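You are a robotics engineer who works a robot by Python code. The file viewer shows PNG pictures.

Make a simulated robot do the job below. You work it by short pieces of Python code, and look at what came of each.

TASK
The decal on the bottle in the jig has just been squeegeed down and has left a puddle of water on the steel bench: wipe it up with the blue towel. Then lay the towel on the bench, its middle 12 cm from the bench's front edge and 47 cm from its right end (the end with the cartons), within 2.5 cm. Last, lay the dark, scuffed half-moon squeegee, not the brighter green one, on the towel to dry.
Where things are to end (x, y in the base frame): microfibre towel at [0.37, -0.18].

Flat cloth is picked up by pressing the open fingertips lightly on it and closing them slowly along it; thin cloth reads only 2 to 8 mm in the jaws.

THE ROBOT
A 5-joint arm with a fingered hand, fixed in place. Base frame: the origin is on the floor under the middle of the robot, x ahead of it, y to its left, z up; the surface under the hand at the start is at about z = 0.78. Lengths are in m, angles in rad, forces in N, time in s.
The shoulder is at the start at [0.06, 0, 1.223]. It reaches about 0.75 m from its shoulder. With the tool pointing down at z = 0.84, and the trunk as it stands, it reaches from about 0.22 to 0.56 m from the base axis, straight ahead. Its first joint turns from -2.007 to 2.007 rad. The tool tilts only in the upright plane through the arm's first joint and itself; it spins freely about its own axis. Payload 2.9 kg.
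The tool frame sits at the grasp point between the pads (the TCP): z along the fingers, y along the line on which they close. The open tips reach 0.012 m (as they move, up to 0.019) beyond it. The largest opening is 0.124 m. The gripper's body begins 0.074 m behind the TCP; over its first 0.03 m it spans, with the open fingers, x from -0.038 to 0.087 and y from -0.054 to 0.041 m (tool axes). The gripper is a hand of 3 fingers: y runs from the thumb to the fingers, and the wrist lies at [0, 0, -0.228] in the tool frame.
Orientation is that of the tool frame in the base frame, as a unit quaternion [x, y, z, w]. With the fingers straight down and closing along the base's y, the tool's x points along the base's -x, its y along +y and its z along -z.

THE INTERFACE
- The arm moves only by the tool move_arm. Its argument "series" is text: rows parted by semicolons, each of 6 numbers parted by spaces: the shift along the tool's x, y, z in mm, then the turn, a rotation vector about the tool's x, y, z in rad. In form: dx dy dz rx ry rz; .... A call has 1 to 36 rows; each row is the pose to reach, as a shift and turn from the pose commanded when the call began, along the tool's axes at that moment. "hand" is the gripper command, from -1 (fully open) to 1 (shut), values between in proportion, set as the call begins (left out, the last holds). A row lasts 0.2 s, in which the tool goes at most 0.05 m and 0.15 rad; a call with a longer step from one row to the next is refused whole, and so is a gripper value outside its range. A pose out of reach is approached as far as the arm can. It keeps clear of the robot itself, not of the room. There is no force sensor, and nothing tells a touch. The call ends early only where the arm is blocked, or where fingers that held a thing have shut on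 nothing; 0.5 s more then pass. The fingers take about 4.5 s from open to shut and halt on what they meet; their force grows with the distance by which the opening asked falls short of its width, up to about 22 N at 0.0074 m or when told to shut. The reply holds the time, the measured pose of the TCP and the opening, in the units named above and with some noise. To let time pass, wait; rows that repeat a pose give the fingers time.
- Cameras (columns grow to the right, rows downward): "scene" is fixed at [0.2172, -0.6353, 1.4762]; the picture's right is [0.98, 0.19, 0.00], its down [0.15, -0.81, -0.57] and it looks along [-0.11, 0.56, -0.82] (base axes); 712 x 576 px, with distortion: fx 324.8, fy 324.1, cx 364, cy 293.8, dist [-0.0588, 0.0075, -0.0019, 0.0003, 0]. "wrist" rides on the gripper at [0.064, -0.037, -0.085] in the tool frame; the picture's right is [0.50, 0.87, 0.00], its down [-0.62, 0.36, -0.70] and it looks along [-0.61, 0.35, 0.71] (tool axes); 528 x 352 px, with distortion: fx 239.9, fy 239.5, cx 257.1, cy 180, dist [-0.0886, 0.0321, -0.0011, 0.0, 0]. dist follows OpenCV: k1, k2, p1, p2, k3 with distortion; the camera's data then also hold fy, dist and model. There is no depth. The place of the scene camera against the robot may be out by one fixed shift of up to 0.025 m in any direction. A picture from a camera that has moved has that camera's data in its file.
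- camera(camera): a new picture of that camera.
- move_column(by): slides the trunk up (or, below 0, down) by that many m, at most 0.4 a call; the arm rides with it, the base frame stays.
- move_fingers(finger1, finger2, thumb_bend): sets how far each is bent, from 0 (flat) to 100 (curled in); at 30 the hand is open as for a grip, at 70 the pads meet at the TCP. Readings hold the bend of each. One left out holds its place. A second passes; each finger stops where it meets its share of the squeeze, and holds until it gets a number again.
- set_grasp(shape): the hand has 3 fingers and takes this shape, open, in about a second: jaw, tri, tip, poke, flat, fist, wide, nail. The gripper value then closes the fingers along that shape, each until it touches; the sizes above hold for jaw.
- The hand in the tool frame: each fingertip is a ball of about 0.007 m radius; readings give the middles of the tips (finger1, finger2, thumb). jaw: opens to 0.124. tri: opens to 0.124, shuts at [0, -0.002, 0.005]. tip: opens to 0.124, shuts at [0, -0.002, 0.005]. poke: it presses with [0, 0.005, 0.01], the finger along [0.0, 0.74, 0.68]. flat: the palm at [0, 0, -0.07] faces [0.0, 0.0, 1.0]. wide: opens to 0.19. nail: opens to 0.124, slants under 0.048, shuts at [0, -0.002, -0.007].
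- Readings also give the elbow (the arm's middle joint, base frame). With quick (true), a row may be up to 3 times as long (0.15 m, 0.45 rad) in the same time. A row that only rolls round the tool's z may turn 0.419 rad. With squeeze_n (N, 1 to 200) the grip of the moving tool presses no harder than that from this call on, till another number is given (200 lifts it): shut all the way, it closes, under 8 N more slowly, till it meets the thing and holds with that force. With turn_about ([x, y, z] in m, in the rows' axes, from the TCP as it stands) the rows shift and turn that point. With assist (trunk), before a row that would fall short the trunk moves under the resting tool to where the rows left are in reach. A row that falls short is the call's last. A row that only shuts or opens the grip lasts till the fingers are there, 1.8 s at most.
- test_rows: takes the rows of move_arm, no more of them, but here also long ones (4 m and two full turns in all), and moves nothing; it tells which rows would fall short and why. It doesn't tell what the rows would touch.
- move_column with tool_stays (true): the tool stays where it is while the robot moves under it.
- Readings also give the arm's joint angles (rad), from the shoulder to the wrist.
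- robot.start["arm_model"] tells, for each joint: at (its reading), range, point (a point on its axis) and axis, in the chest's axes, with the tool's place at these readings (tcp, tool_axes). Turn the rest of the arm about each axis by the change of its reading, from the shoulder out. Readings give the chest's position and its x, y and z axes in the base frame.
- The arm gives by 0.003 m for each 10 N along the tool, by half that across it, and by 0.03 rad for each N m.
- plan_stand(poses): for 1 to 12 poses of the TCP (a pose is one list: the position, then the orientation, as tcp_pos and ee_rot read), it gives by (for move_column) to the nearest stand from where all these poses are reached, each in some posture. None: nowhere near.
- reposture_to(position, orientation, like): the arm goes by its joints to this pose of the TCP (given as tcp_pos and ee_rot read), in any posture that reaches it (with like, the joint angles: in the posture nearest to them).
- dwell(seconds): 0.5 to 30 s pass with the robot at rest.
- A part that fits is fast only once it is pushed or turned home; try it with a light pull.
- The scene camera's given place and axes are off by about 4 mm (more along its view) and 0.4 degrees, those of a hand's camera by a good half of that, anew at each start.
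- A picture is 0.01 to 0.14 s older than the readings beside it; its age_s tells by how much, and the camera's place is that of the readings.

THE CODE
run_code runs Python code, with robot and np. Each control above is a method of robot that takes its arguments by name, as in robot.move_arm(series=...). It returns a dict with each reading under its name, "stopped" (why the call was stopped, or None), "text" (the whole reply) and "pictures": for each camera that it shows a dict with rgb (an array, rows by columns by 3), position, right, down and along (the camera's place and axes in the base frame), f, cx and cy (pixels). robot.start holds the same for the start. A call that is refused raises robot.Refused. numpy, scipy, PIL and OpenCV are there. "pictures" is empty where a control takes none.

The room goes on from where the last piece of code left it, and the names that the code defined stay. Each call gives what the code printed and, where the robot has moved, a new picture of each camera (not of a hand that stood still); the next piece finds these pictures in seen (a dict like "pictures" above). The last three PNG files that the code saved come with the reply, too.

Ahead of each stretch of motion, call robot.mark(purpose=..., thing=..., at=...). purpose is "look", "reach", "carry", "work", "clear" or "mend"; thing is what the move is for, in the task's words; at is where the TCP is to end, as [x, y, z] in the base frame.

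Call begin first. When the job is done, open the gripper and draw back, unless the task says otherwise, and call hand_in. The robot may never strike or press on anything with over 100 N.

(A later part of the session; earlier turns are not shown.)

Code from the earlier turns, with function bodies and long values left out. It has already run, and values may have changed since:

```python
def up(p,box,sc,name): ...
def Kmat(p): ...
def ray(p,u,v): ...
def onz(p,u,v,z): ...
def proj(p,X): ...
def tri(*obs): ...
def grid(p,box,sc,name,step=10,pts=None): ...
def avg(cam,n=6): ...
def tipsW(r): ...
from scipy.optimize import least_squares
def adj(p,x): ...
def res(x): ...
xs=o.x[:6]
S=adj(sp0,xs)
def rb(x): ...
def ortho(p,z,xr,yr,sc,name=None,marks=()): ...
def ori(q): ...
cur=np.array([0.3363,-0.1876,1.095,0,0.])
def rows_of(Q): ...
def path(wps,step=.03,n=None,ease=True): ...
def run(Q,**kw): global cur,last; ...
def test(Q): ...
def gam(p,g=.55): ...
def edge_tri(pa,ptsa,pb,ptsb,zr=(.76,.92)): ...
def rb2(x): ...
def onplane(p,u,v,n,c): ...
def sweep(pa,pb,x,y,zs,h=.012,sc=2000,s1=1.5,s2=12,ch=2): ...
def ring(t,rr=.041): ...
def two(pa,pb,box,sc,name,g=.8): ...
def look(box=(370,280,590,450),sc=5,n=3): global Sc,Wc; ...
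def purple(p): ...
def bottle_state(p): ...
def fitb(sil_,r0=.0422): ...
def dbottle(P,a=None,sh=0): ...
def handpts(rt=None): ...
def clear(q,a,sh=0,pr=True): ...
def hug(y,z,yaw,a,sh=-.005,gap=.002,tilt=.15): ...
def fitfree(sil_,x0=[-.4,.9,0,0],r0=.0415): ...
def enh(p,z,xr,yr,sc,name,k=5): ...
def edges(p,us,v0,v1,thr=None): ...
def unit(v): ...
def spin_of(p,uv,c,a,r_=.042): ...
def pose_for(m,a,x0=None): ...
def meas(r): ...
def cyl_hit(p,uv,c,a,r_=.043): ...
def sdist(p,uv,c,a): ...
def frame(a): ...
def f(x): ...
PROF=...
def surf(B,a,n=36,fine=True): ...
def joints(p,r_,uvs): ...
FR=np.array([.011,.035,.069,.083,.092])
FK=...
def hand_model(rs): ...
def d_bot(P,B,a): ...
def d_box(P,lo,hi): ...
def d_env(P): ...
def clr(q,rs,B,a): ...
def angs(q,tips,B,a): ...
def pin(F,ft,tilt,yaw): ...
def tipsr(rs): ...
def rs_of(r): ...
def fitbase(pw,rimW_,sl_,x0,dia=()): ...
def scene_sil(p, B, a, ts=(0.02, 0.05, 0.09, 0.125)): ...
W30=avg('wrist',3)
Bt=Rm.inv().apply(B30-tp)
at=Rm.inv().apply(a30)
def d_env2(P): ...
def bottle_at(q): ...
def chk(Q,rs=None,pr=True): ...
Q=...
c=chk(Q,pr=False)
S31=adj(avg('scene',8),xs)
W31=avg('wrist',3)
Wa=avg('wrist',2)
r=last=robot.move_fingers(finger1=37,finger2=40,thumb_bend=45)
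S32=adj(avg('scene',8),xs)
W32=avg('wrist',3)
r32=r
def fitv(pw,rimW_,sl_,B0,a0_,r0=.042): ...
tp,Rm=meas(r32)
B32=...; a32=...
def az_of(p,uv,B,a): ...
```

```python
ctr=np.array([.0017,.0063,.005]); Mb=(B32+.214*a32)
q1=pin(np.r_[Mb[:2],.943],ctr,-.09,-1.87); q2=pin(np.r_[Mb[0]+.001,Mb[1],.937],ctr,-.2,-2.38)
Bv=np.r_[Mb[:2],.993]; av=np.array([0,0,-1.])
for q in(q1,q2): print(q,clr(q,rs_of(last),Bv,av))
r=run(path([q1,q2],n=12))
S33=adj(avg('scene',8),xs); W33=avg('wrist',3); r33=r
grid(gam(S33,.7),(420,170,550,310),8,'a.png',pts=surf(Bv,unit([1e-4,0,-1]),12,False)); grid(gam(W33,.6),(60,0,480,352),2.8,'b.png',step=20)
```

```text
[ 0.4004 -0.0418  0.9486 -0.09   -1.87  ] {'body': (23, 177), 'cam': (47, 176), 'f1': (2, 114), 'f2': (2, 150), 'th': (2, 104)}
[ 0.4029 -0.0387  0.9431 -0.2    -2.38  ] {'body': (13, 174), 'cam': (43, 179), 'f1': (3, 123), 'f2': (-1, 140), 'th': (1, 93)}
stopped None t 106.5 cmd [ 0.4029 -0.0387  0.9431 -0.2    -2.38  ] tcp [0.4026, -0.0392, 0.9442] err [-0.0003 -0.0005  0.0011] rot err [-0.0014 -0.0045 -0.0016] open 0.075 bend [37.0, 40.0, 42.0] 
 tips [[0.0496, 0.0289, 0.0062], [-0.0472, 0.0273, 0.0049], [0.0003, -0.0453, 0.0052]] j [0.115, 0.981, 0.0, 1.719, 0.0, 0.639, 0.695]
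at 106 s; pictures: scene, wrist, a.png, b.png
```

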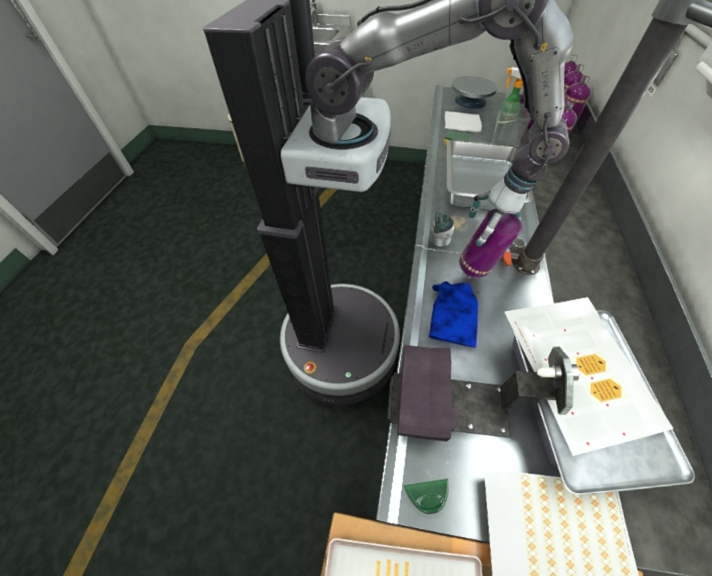

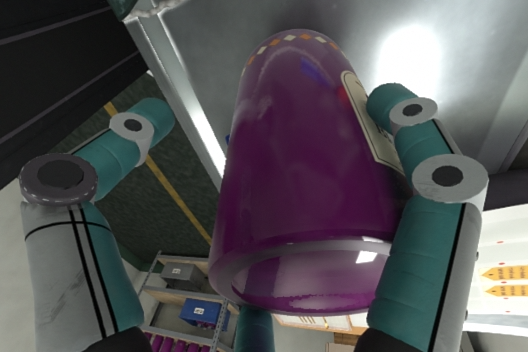

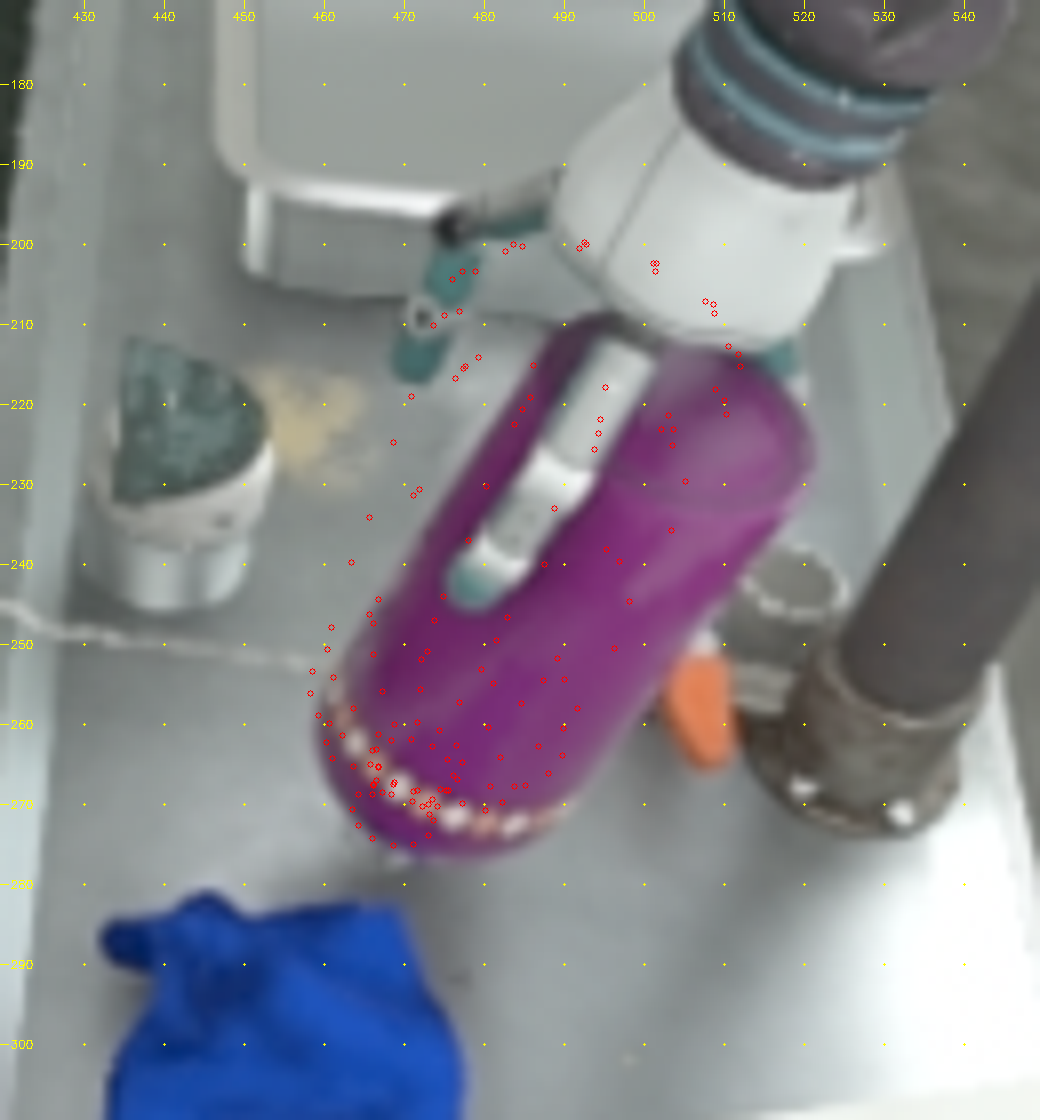

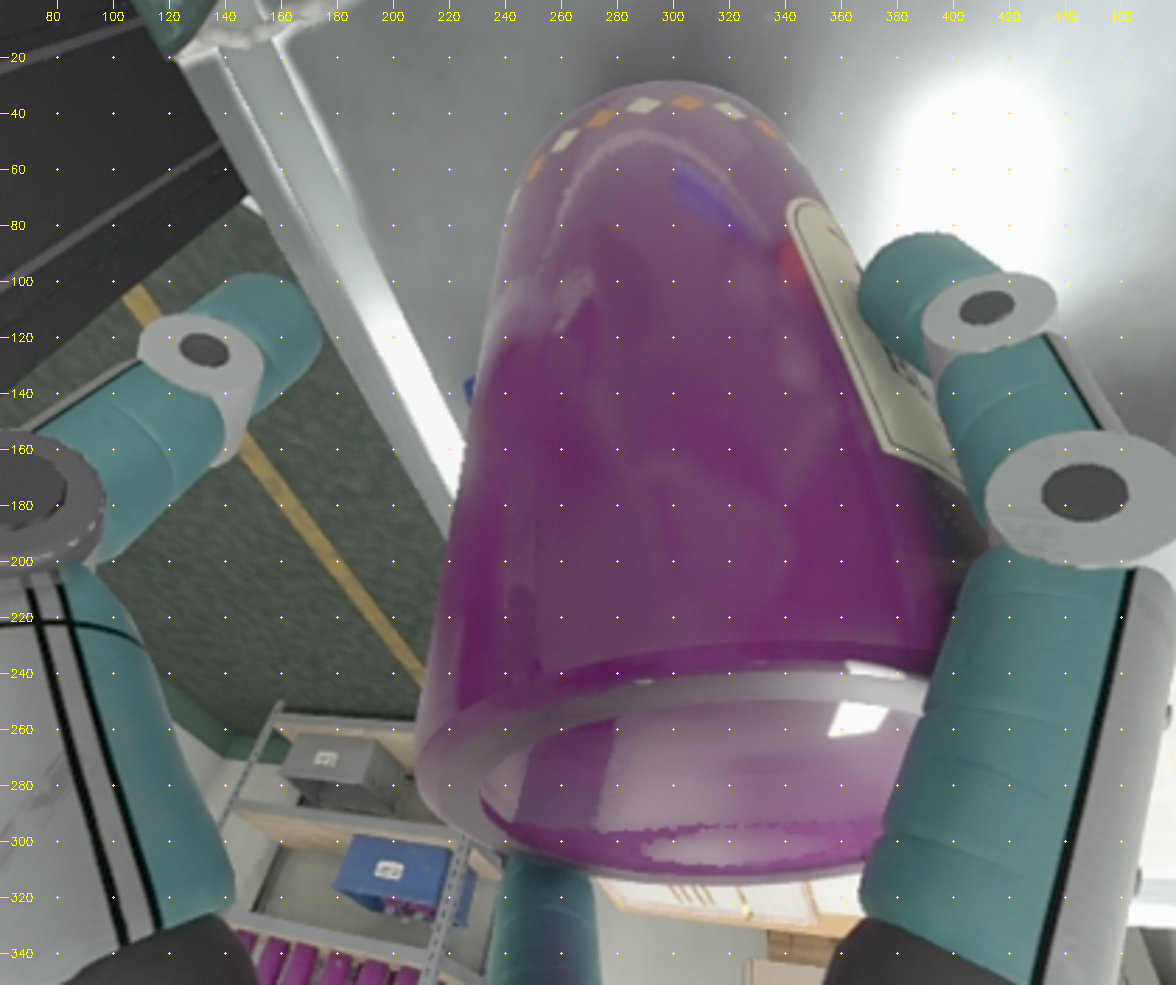

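```python
tp,Rm=meas(r33)
B33,a33=fitv(W33,[(231,283),(245,267),(278,256),(330,249.5),(385,253),(366,306),(330,311),(290,309),(250,299)],[(W33,237,95),(W33,225,165),(W33,213,230),(W33,360,82),(S,464,247),(S,484,217),(S,498,260),(S,515,237)],np.array([.43,-.07,.99]),unit([-.12,.14,-1]))
print('far edge az',az_of(W33,(347,95),B33,a33),az_of(W33,(375,160),B33,a33),'lean',np.degrees(np.arccos(-a33[2])))
for t in tipsW(r33): D=t-B33; X=D-a33*(D@a33); print(D@a33,np.linalg.norm(X),np.degrees(np.arctan2(X[1],X[0])))
print(clr(cur,rs_of(r33),B33,a33),Rm.inv().apply(B33-tp),Rm.inv().apply(a33))
```

```text
[ 0.431  -0.0607  0.9911] [-0.1335  0.071  -0.9885] [ 0.4025 -0.0455  0.7796] [ 1.8  0.7  0.6 -0.6  1.3 -1.4  1.6 -1.   0.3  0.1 -0.3 -0.2 -0.3 -0.3
  1.8 -1.1 -1.9  0.1  0.5  0.1]
far edge az 58.038557405884525 57.54614674938158 lean 8.699101310470596
0.061891566247439536 0.045420799329471226 42.4295081640358
0.05308752412908306 0.0510001104663502 -137.43595386240443
0.05667279791678063 0.0734758795548579 135.8935110795308
{'body': (15, 174), 'cam': (51, 179), 'f1': (-6, 122), 'f2': (-5, 141), 'th': (22, 93)} [-0.0005  0.0278 -0.052 ] [0.0775 0.0054 0.997 ]
at 106 s; pictures: none, as the robot has not moved
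```

```python
r=last=robot.move_fingers(finger1=41,finger2=46,thumb_bend=52); print(r['bend'],r['fingertips'],r['tcp_pos'],rs_of(r))
W34=avg('wrist',2); S34=adj(avg('scene',4),xs)
two(W33,W34,(0,0,528,352),1.6,'b.png',.6); two(S33,S34,(430,180,550,300),5,'a.png')
```

```text
[38.0, 42.0, 52.0] [[0.0493, 0.0277, 0.0036], [-0.0442, 0.0249, 0.0045], [0.0002, -0.0334, 0.0055]] [0.4029, -0.0381, 0.9442] [0.05654891687733727, 0.05073115413628986, 0.03340059879702757]
at 108 s; pictures: scene, wrist, b.png, a.png
```

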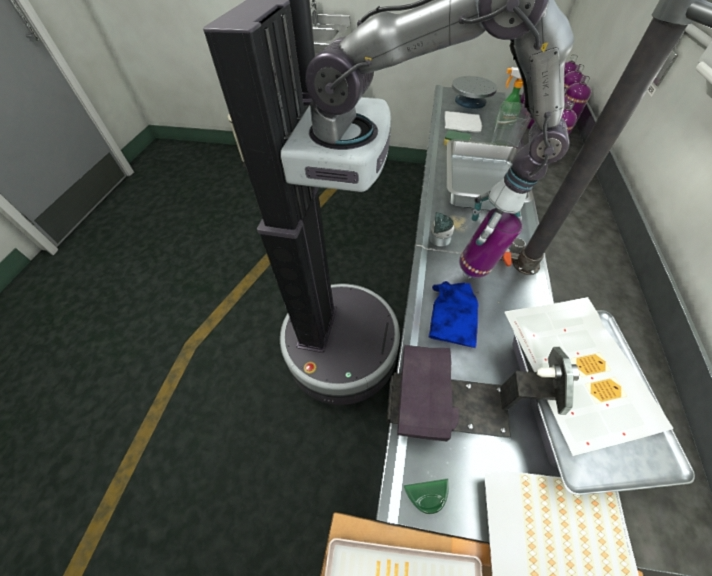

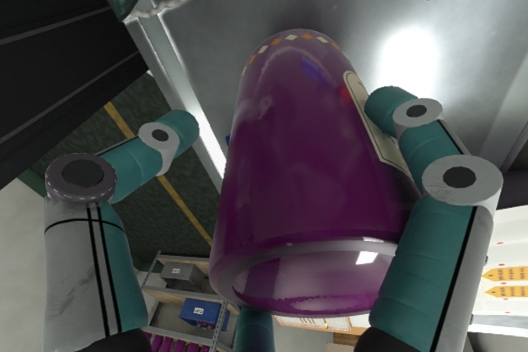

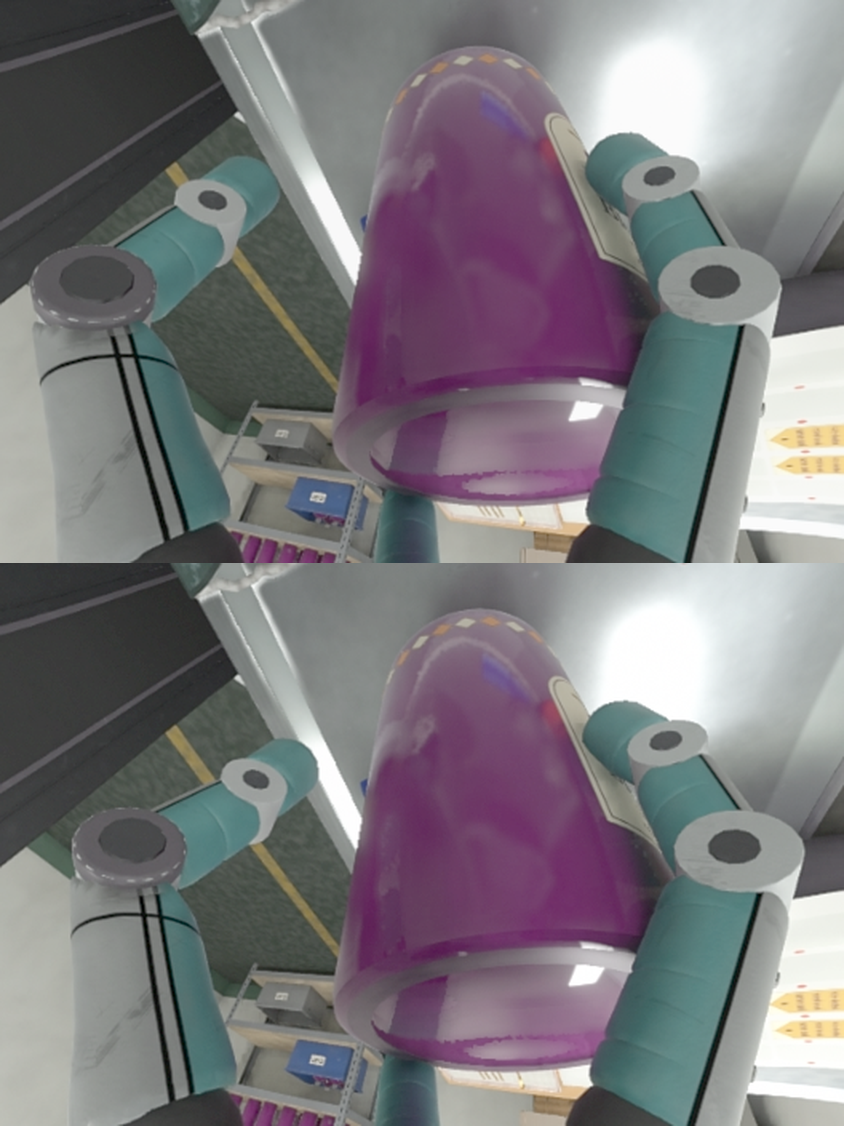

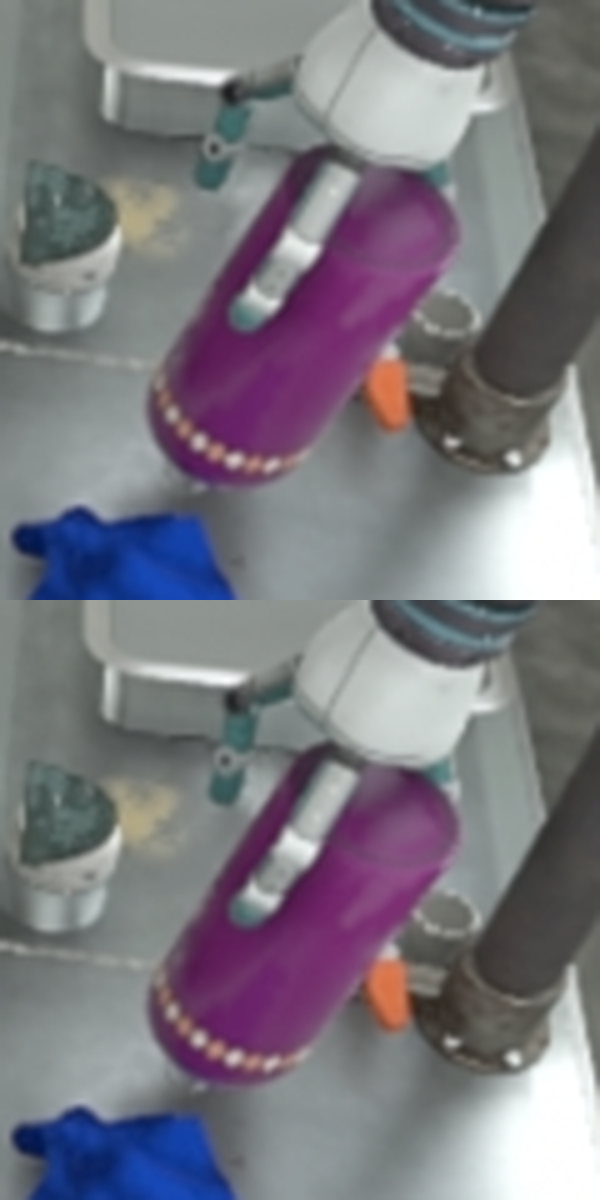

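```python
hinge=np.array([.003,.027,.004]); H=ori(cur).apply(hinge)+cur[:3]
q=pin(H+[-.035,.030,0],hinge,-.16,-2.38); print(q)
r=run(path([q],n=7))
W35=avg('wrist',2); S35=adj(avg('scene',4),xs); r35=r
grid(gam(W35,.6),(60,0,480,352),2.8,'b.png',step=20); grid(gam(S35,.7),(420,170,550,310),8,'a.png')
```

```text
[ 0.3676 -0.0086  0.942  -0.16   -2.38  ]
stopped None t 109.9 cmd [ 0.3676 -0.0086  0.942  -0.16   -2.38  ] tcp [0.3679, -0.0092, 0.9441] err [ 0.0003 -0.0006  0.0021] rot err [-0.0025 -0.0039  0.0007] open 0.0643 bend [38.0, 43.0, 52.0] 
 tips [[0.0493, 0.0277, 0.0036], [-0.042, 0.0231, 0.0053], [0.0002, -0.0334, 0.0055]] j [0.031, 0.906, 0.0, 1.972, 0.0, 0.422, 0.777]
at 110 s; pictures: scene, wrist, b.png, a.png
```

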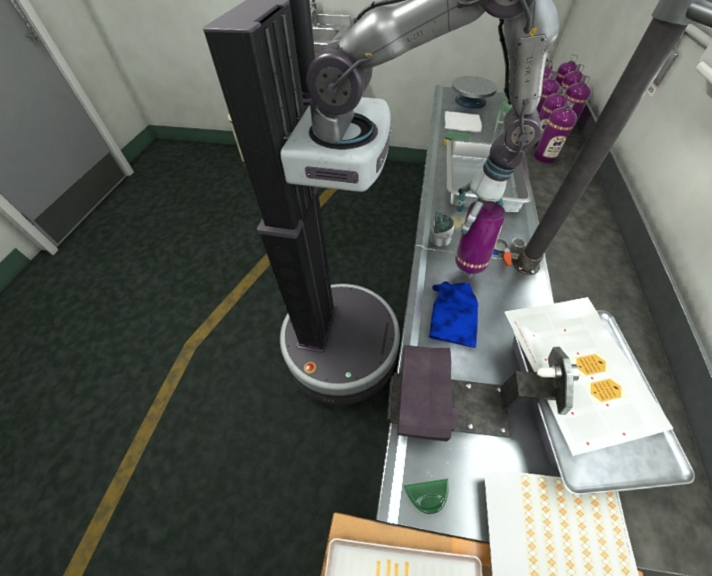

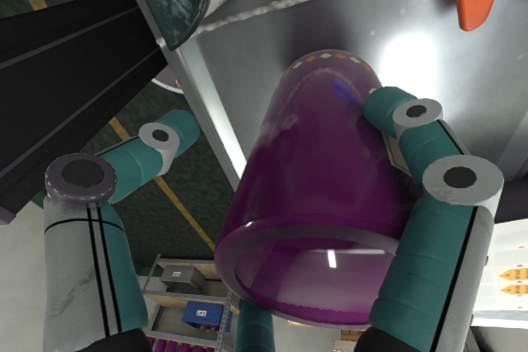

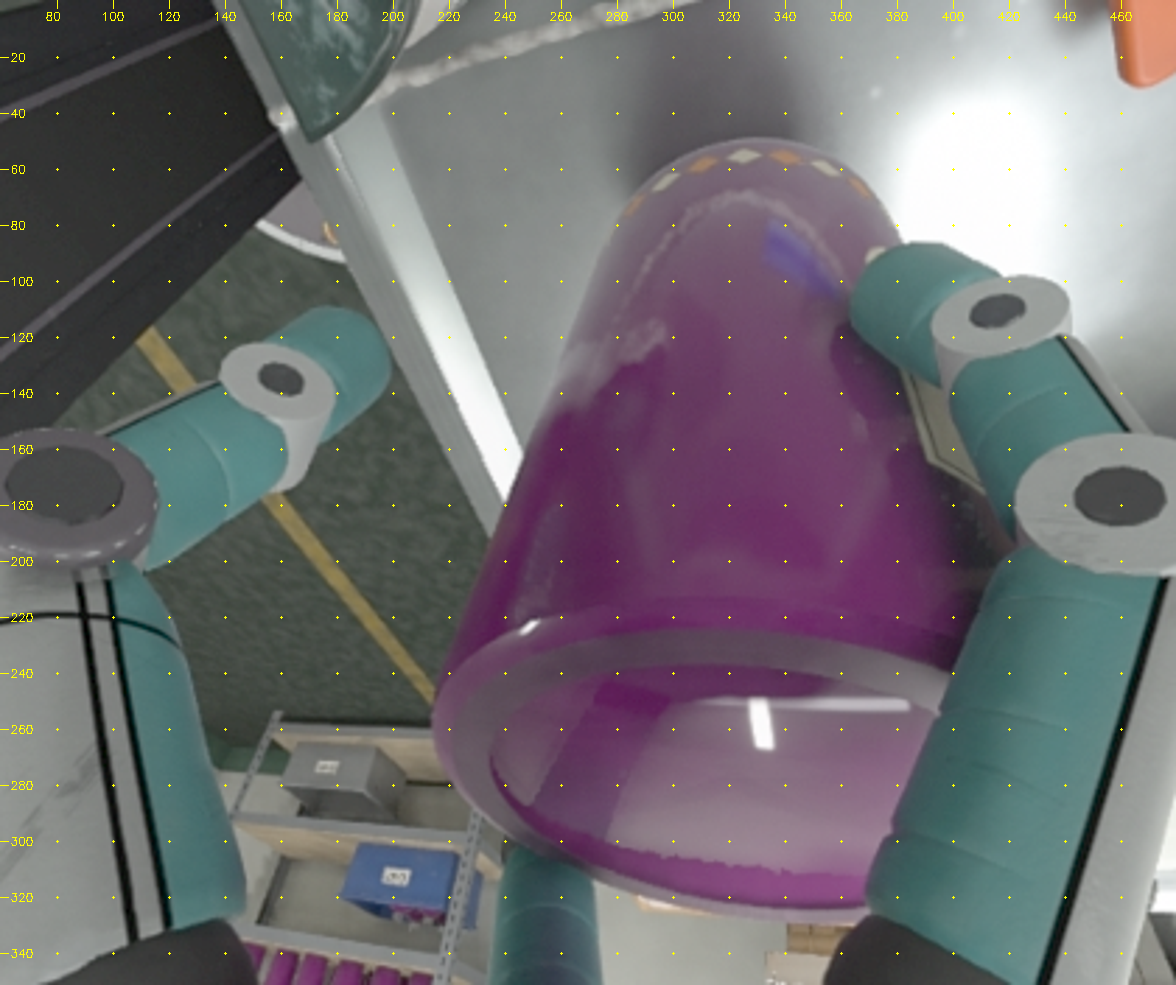

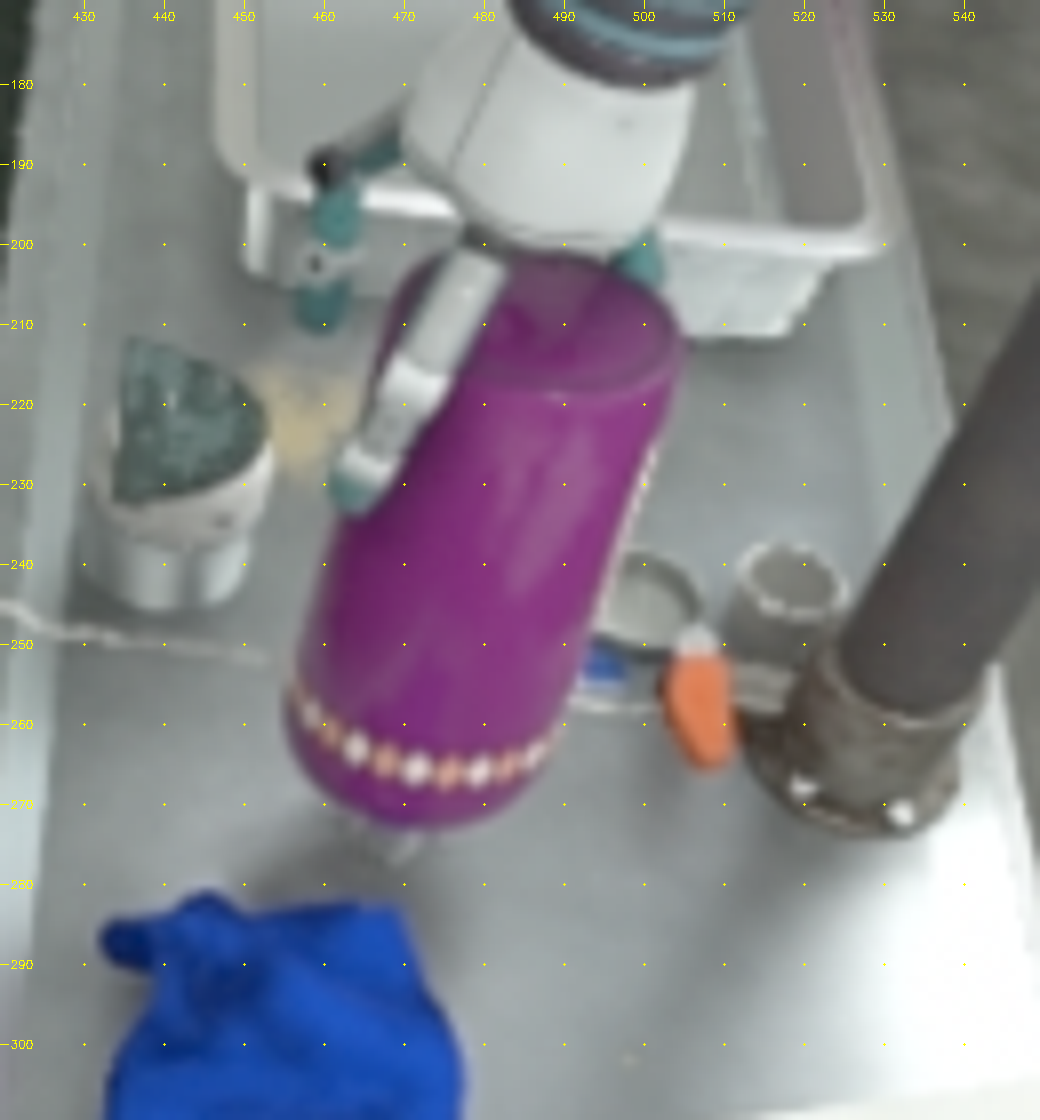

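```python
import inspect
print(PROF, FR, FK)
look(box=(400,170,560,300),sc=6,n=4)
grid(Sc,(0,0,712,576),1.6,'c.png',step=50)
```

```text
[[0.     0.037 ]
 [0.002  0.0405]
 [0.006  0.0425]
 [0.05   0.0425]
 [0.1    0.0425]
 [0.15   0.0425]
 [0.16   0.041 ]
 [0.17   0.036 ]
 [0.178  0.026 ]
 [0.183  0.015 ]
 [0.19   0.0138]
 [0.214  0.0138]] [0.011 0.035 0.069 0.083 0.092] [[ 0.0452 -0.033   0.024  -0.0116  0.003 ]
 [ 0.056  -0.04    0.043  -0.014   0.005 ]
 [ 0.059  -0.042   0.068  -0.015   0.005 ]
 [ 0.064  -0.045   0.079  -0.022  -0.003 ]
 [ 0.067  -0.047   0.086  -0.027  -0.009 ]]
at 110 s; pictures: a.png, b.png, c.png
```

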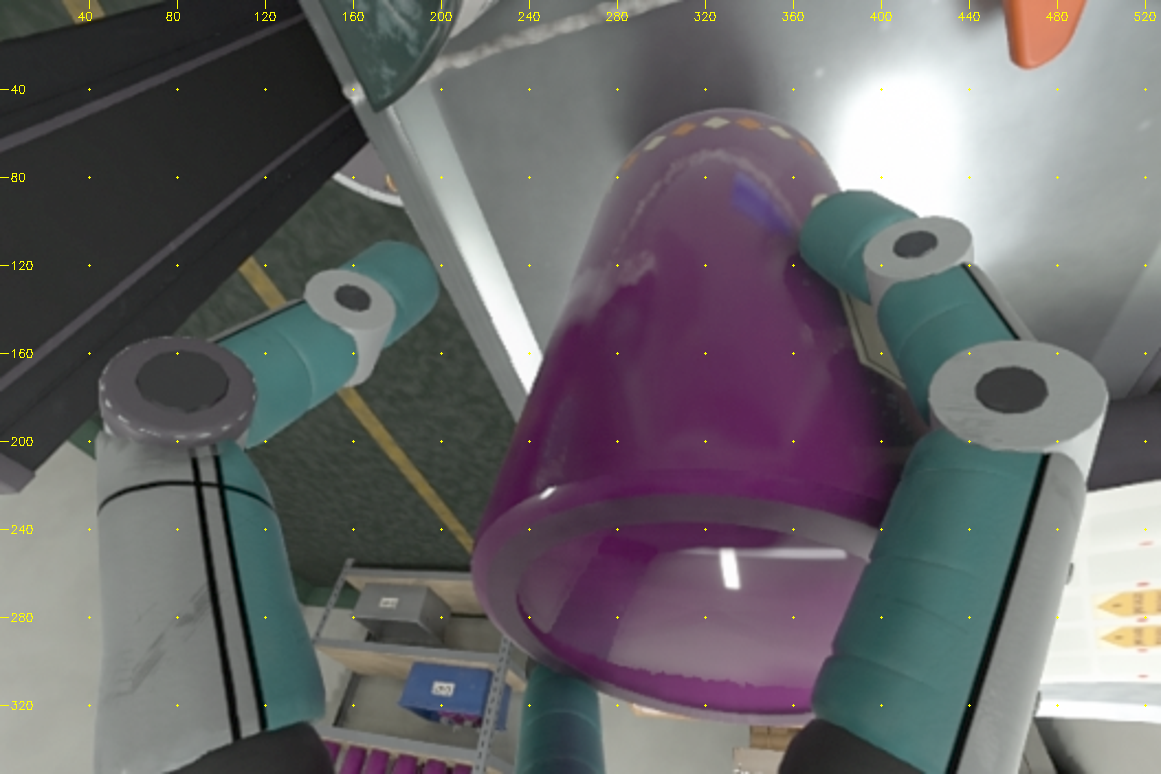

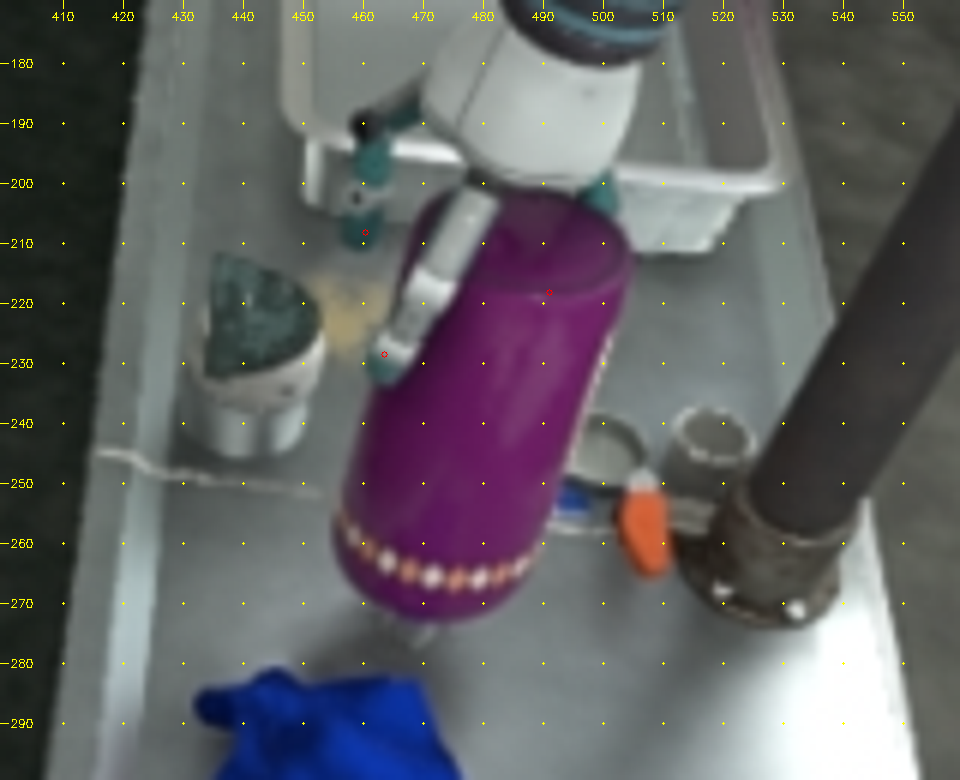

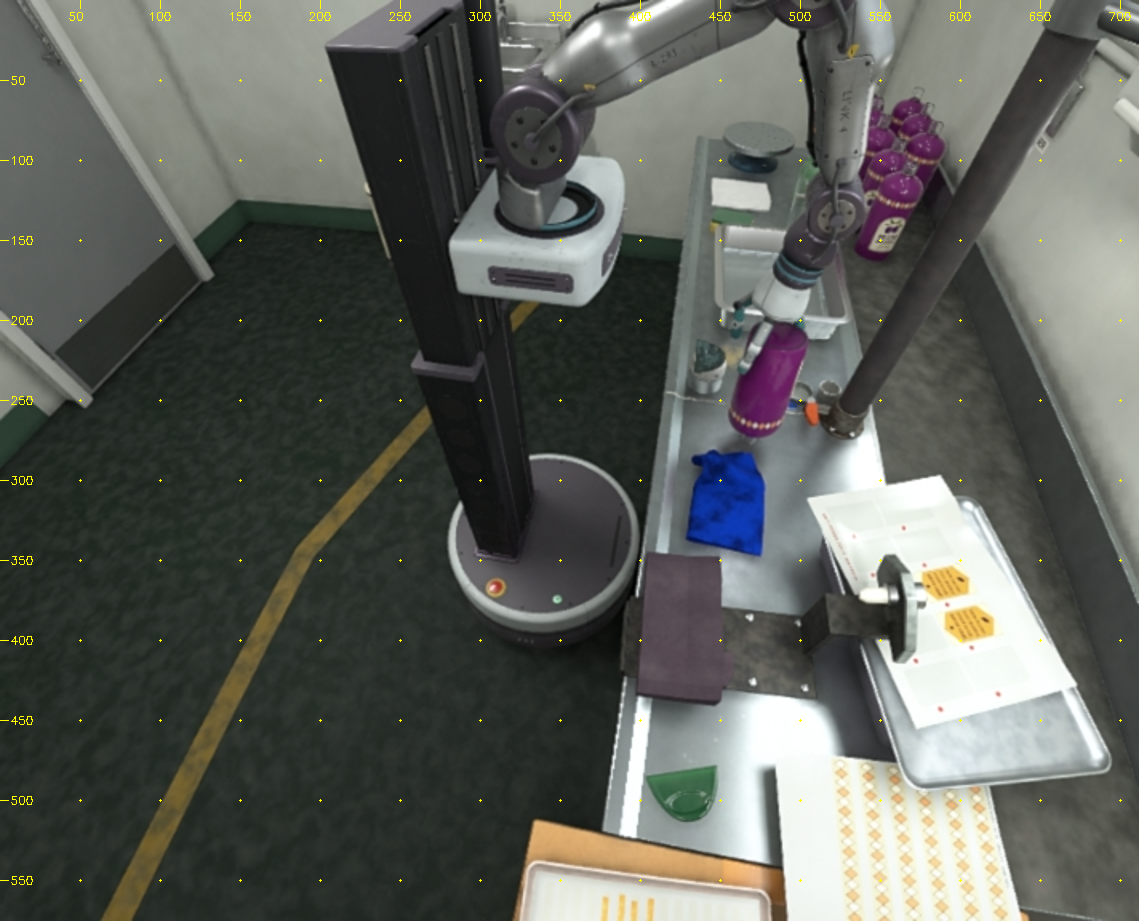

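```python
rim=[(234,270),(245,251),(275,239),(320,237),(370,246),(395,256),(368,324),(320,322),(280,312),(250,294)]
sl=[(Wc,272,95),(Wc,246,162),(Wc,222,228),(Wc,380,82)]
B0=np.array([.385,-.03,.992]); a0_=unit([.08,-.08,-1])
ss=scene_sil(Sc,B0,a0_,ts=(.02,.05,.08,.11,.135)); print([(round(u,1),round(v,1)) for _,u,v in ss])
Bn,an=fitv(Wc,rim,sl+[(Sc,456,252),(Sc,466,220),(Sc,493,248),(Sc,503,222)],B0,a0_)
print('lean',np.degrees(np.arccos(-an[2])),'az',np.degrees(np.arctan2(-an[1],-an[0])))
p,R=meas(r35)
Bt_=R.inv().apply(Bn-p); at_=R.inv().apply(an); print(Bt_,at_)
for z in (-.04,-.015,.005): print(z,Bt_+at_*(z-Bt_[2])/at_[2])
T=tipsW(r35); print(T,d_bot(T,Bn,an))
grid(gam(Wc,.7),(0,0,528,352),2.2,'a.png',step=40,pts=surf(Bn,an,36,False))
grid(Sc,(400,170,560,300),6,'b.png',pts=surf(Bn,an,18,False))
```

```text
[(np.float64(504.2), np.float64(217.5)), (np.float64(500.2), np.float64(228.0)), (np.float64(496.7), np.float64(237.9)), (np.float64(493.5), np.float64(247.3)), (np.float64(491.8), np.float64(254.9))]
[ 0.3942 -0.0276  0.9929] [ 0.0382 -0.0801 -0.9961] [ 0.4024 -0.0447  0.7798] [ 1.2  0.6 -0.1 -0.4  0.6 -3.3 -0.2  0.7 -0.   0.6  1.1  0.3 -0.7 -1.3
 -0.1  0.2  0.7 -1.5  0.5  0.1  0. ]
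lean 5.090139156364126 az 115.47280257304453
[ 0.0007  0.0259 -0.0524] [0.0825 0.1924 0.9778]
-0.04 [ 0.0018  0.0284 -0.04  ]
-0.015 [ 0.0039  0.0333 -0.015 ]
0.005 [0.0056 0.0372 0.005 ]
[[ 0.4215  0.0048  0.9321]
 [ 0.3528 -0.0549  0.941 ]
 [ 0.3444  0.0151  0.9423]] [0.0023 0.0067 0.027 ]
at 110 s; pictures: a.png, b.png
```

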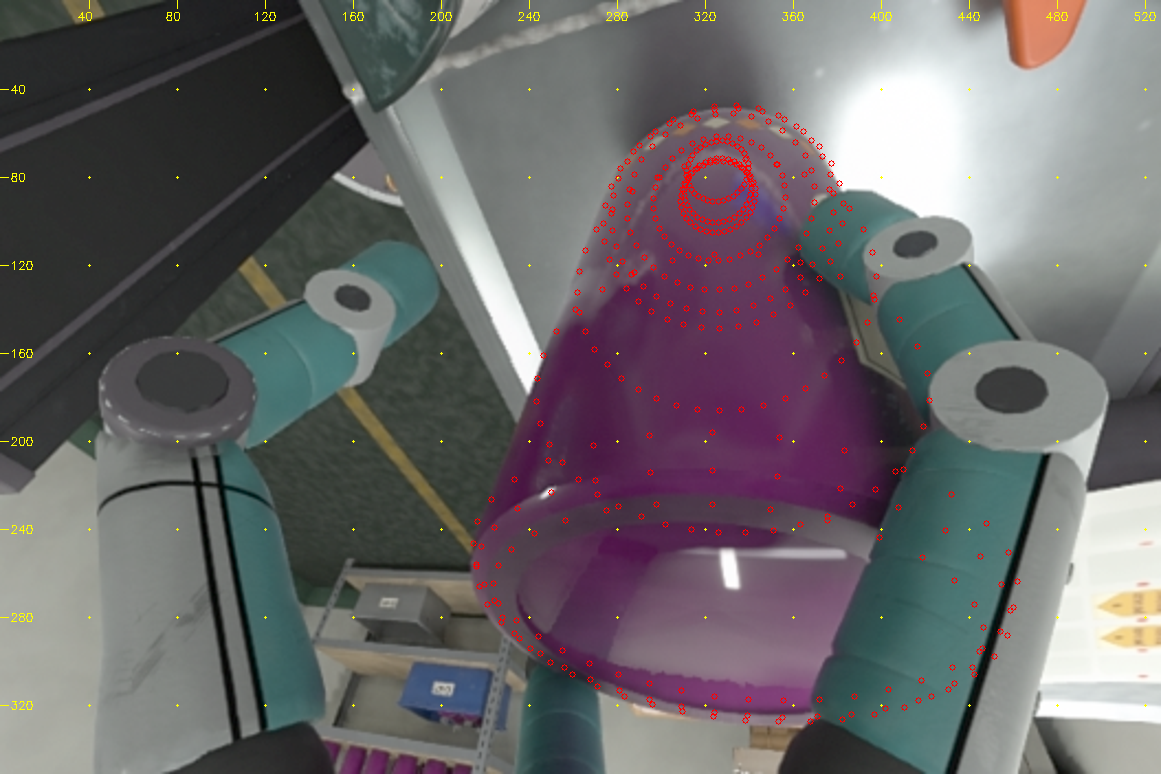

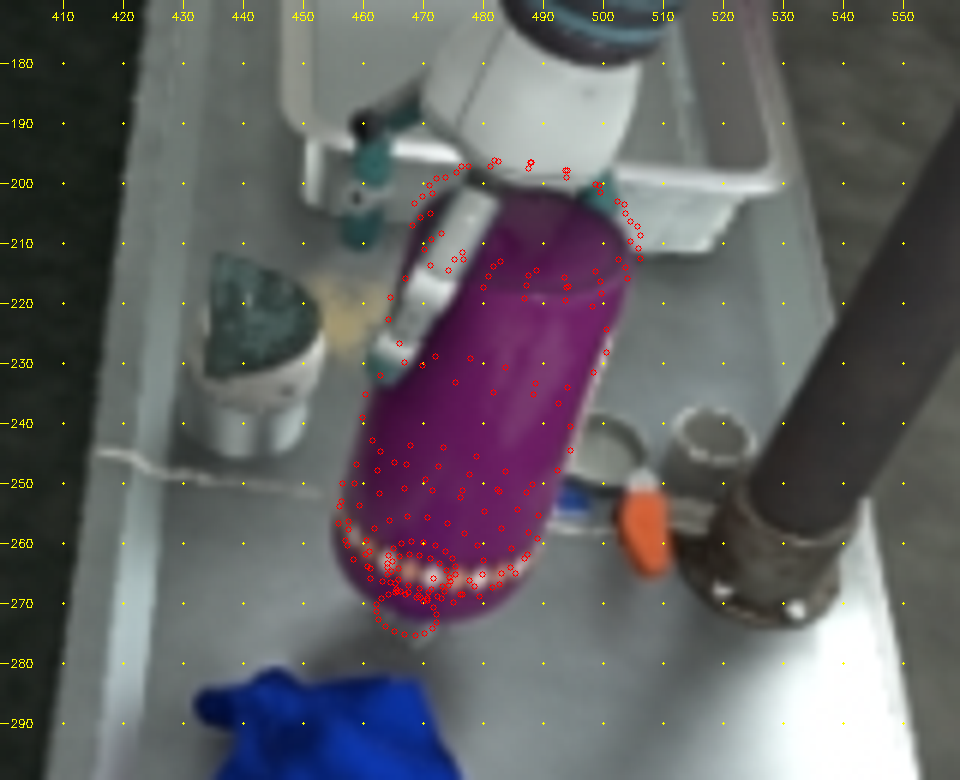

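```python
q=cur+np.array([-.012,.0055,.0005,0,0])
robot.mark(purpose='mend',thing='bottle',at=list(q[:3]))
r36=run(path([q],n=4))
look(box=(400,170,560,300),sc=6,n=4); W36,S36=Wc,Sc
```

```text
stopped None t 111.1 cmd [ 0.3556 -0.0031  0.9425 -0.16   -2.38  ] tcp [0.3556, -0.0053, 0.9429] err [-0.     -0.0022  0.0004] rot err [-0.0004 -0.0019  0.0013] open 0.0643 bend [38.0, 44.0, 52.0] 
 tips [[0.0493, 0.0277, 0.0036], [-0.0408, 0.0226, 0.0058], [0.0002, -0.0334, 0.0055]] j [0.021, 0.89, 0.0, 2.033, 0.0, 0.375, 0.787]
at 111 s; pictures: scene, wrist, a.png, b.png
```

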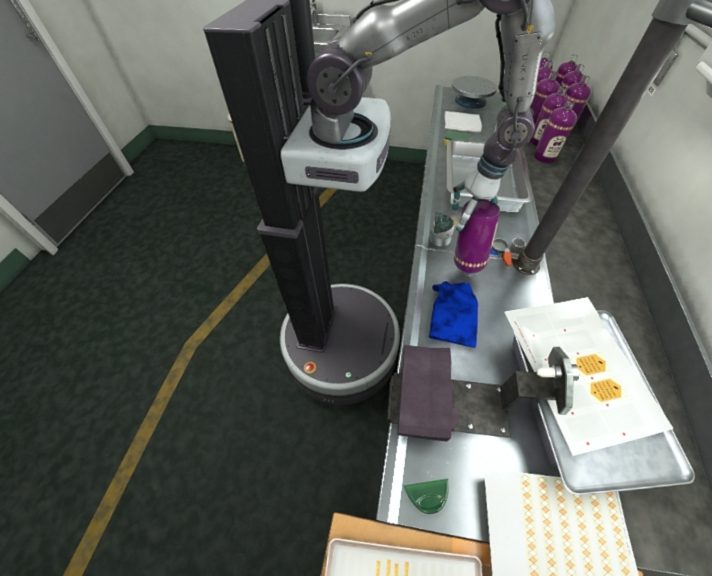

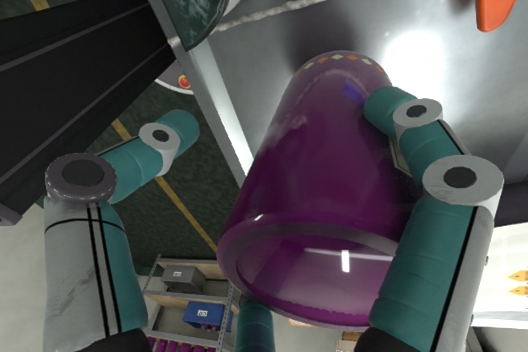

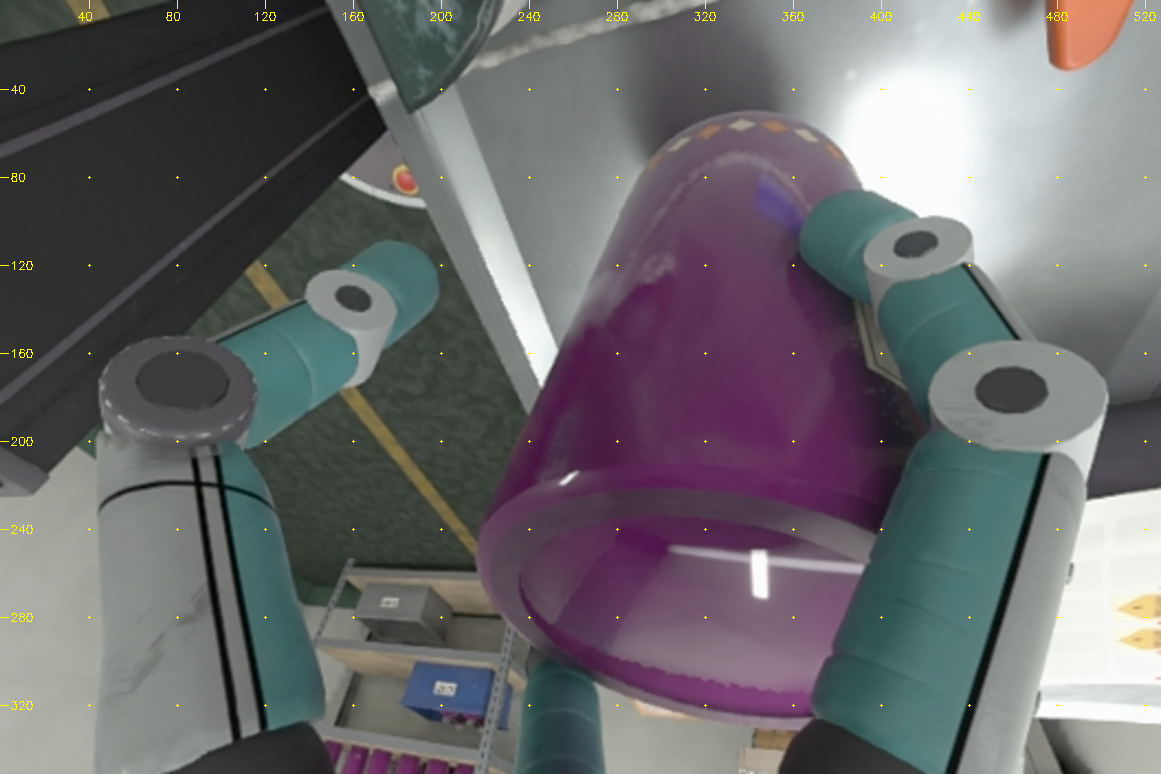

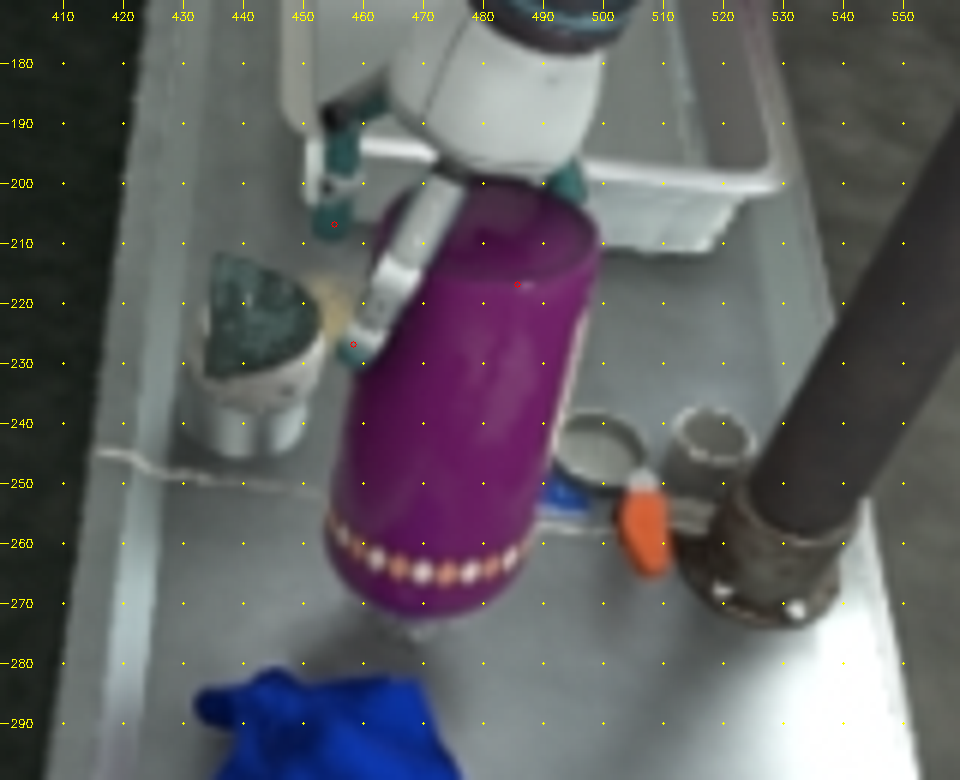

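```python
rim=[(236,264),(246,246),(275,235),(320,235),(370,247),(393,258),(368,325),(320,322),(280,310),(250,291)]
sl=[(Wc,280,95),(Wc,252,158),(Wc,224,226),(Wc,390,82)]
ss=scene_sil(Sc,np.array([.38,-.022,.992]),unit([.1,-.1,-1]),ts=(.02,.05,.08,.11,.135)); print([(round(u,1),round(v,1)) for _,u,v in ss])
Bn,an=fitv(Wc,rim,sl+[(Sc,454,252),(Sc,456.5,238),(Sc,491,250),(Sc,498.5,218)],np.array([.38,-.022,.992]),unit([.1,-.1,-1]))
def rep(Bn,an,r):
    print('lean',np.degrees(np.arccos(-an[2])),'az',np.degrees(np.arctan2(-an[1],-an[0])))
    p,R=meas(r)
    Bt_=R.inv().apply(Bn-p); at_=R.inv().apply(an); print(Bt_,at_)
    for z in (-.04,-.015,.005): print(z,Bt_+at_*(z-Bt_[2])/at_[2])
    T=tipsW(r); print(T,d_bot(T,Bn,an)); return Bt_,at_
rep(Bn,an,r36)
grid(gam(Wc,.7),(0,0,528,352),2.2,'a.png',step=40,pts=surf(Bn,an,36,False))
grid(Sc,(400,170,560,300),6,'b.png',pts=surf(Bn,an,18,False))
```

```text
[(np.float64(499.3), np.float64(213.9)), (np.float64(496.0), np.float64(224.6)), (np.float64(493.5), np.float64(234.8)), (np.float64(491.2), np.float64(244.5)), (np.float64(457.9), np.float64(239.1)), (np.float64(490.3), np.float64(252.4)), (np.float64(457.0), np.float64(246.7))]
[ 0.382  -0.0247  0.9921] [ 0.0897 -0.0967 -0.9913] [ 0.4012 -0.0454  0.78  ] [ 1.6  0.5 -0.7  0.8  1.2  1.2  3.  -0.4 -1.4  0.1  1.   0.5 -0.4 -1.
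 -0.8  0.7  0.8 -1.   0.1 -0.1  0. ]
lean 7.577125329953405 az 132.84658067531055
[-0.0001  0.0266 -0.0528] [0.1091 0.2398 0.9647]
-0.04 [ 0.0014  0.0298 -0.04  ]
-0.015 [ 0.0042  0.036  -0.015 ]
0.005 [0.0065 0.041  0.005 ]
[[ 0.4091  0.0088  0.9307]
 [ 0.341  -0.0498  0.9393]
 [ 0.3321  0.019   0.9411]] [0.0024 0.0074 0.0299]
at 111 s; pictures: a.png, b.png
```

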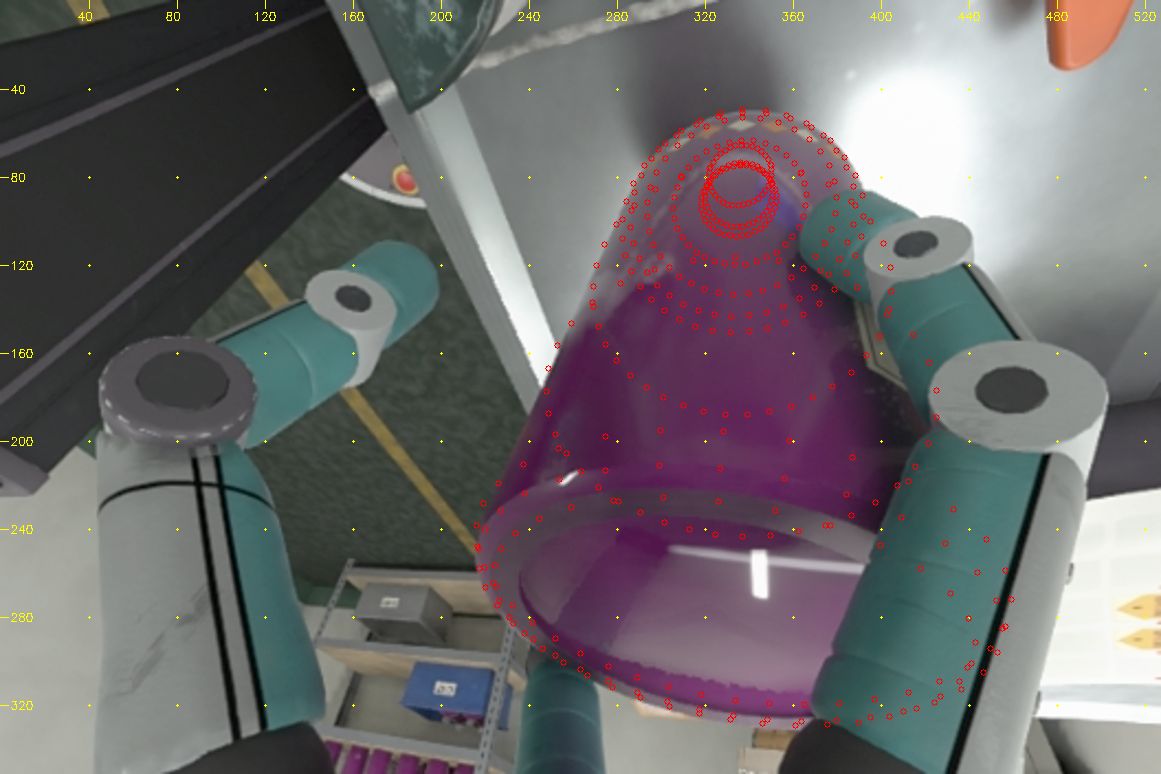

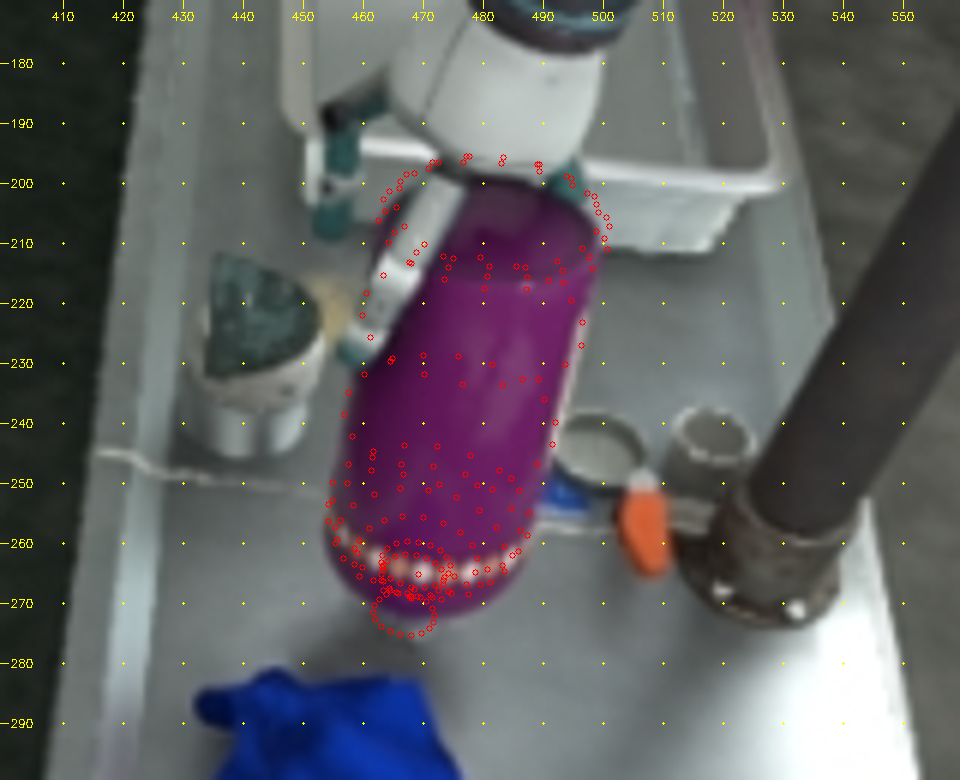

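```python
print(clr(cur,rs_of(r36),Bn,an))
q=cur+np.array([-.0055,.005,0,0,0])
robot.mark(purpose='mend',thing='bottle',at=list(q[:3]))
r37=run(path([q],n=3))
look(box=(400,170,560,300),sc=6,n=4); W37,S37=Wc,Sc
```

```text
{'body': (15, 160), 'cam': (55, 164), 'f1': (-6, 84), 'f2': (-4, 108), 'th': (24, 84)}
stopped None t 112.8 cmd [ 0.3501  0.0019  0.9425 -0.16   -2.38  ] tcp [0.3515, 0.0022, 0.9428] err [0.0014 0.0003 0.0003] rot err [-0.0003 -0.0008  0.0013] open 0.0633 bend [39.0, 46.0, 52.0] 
 tips [[0.0479, 0.0276, 0.0048], [-0.0387, 0.0215, 0.005], [0.0002, -0.0334, 0.0055]] j [-0.003, 0.883, 0.0, 2.054, 0.0, 0.363, 0.812]
at 113 s; pictures: scene, wrist, a.png, b.png
```

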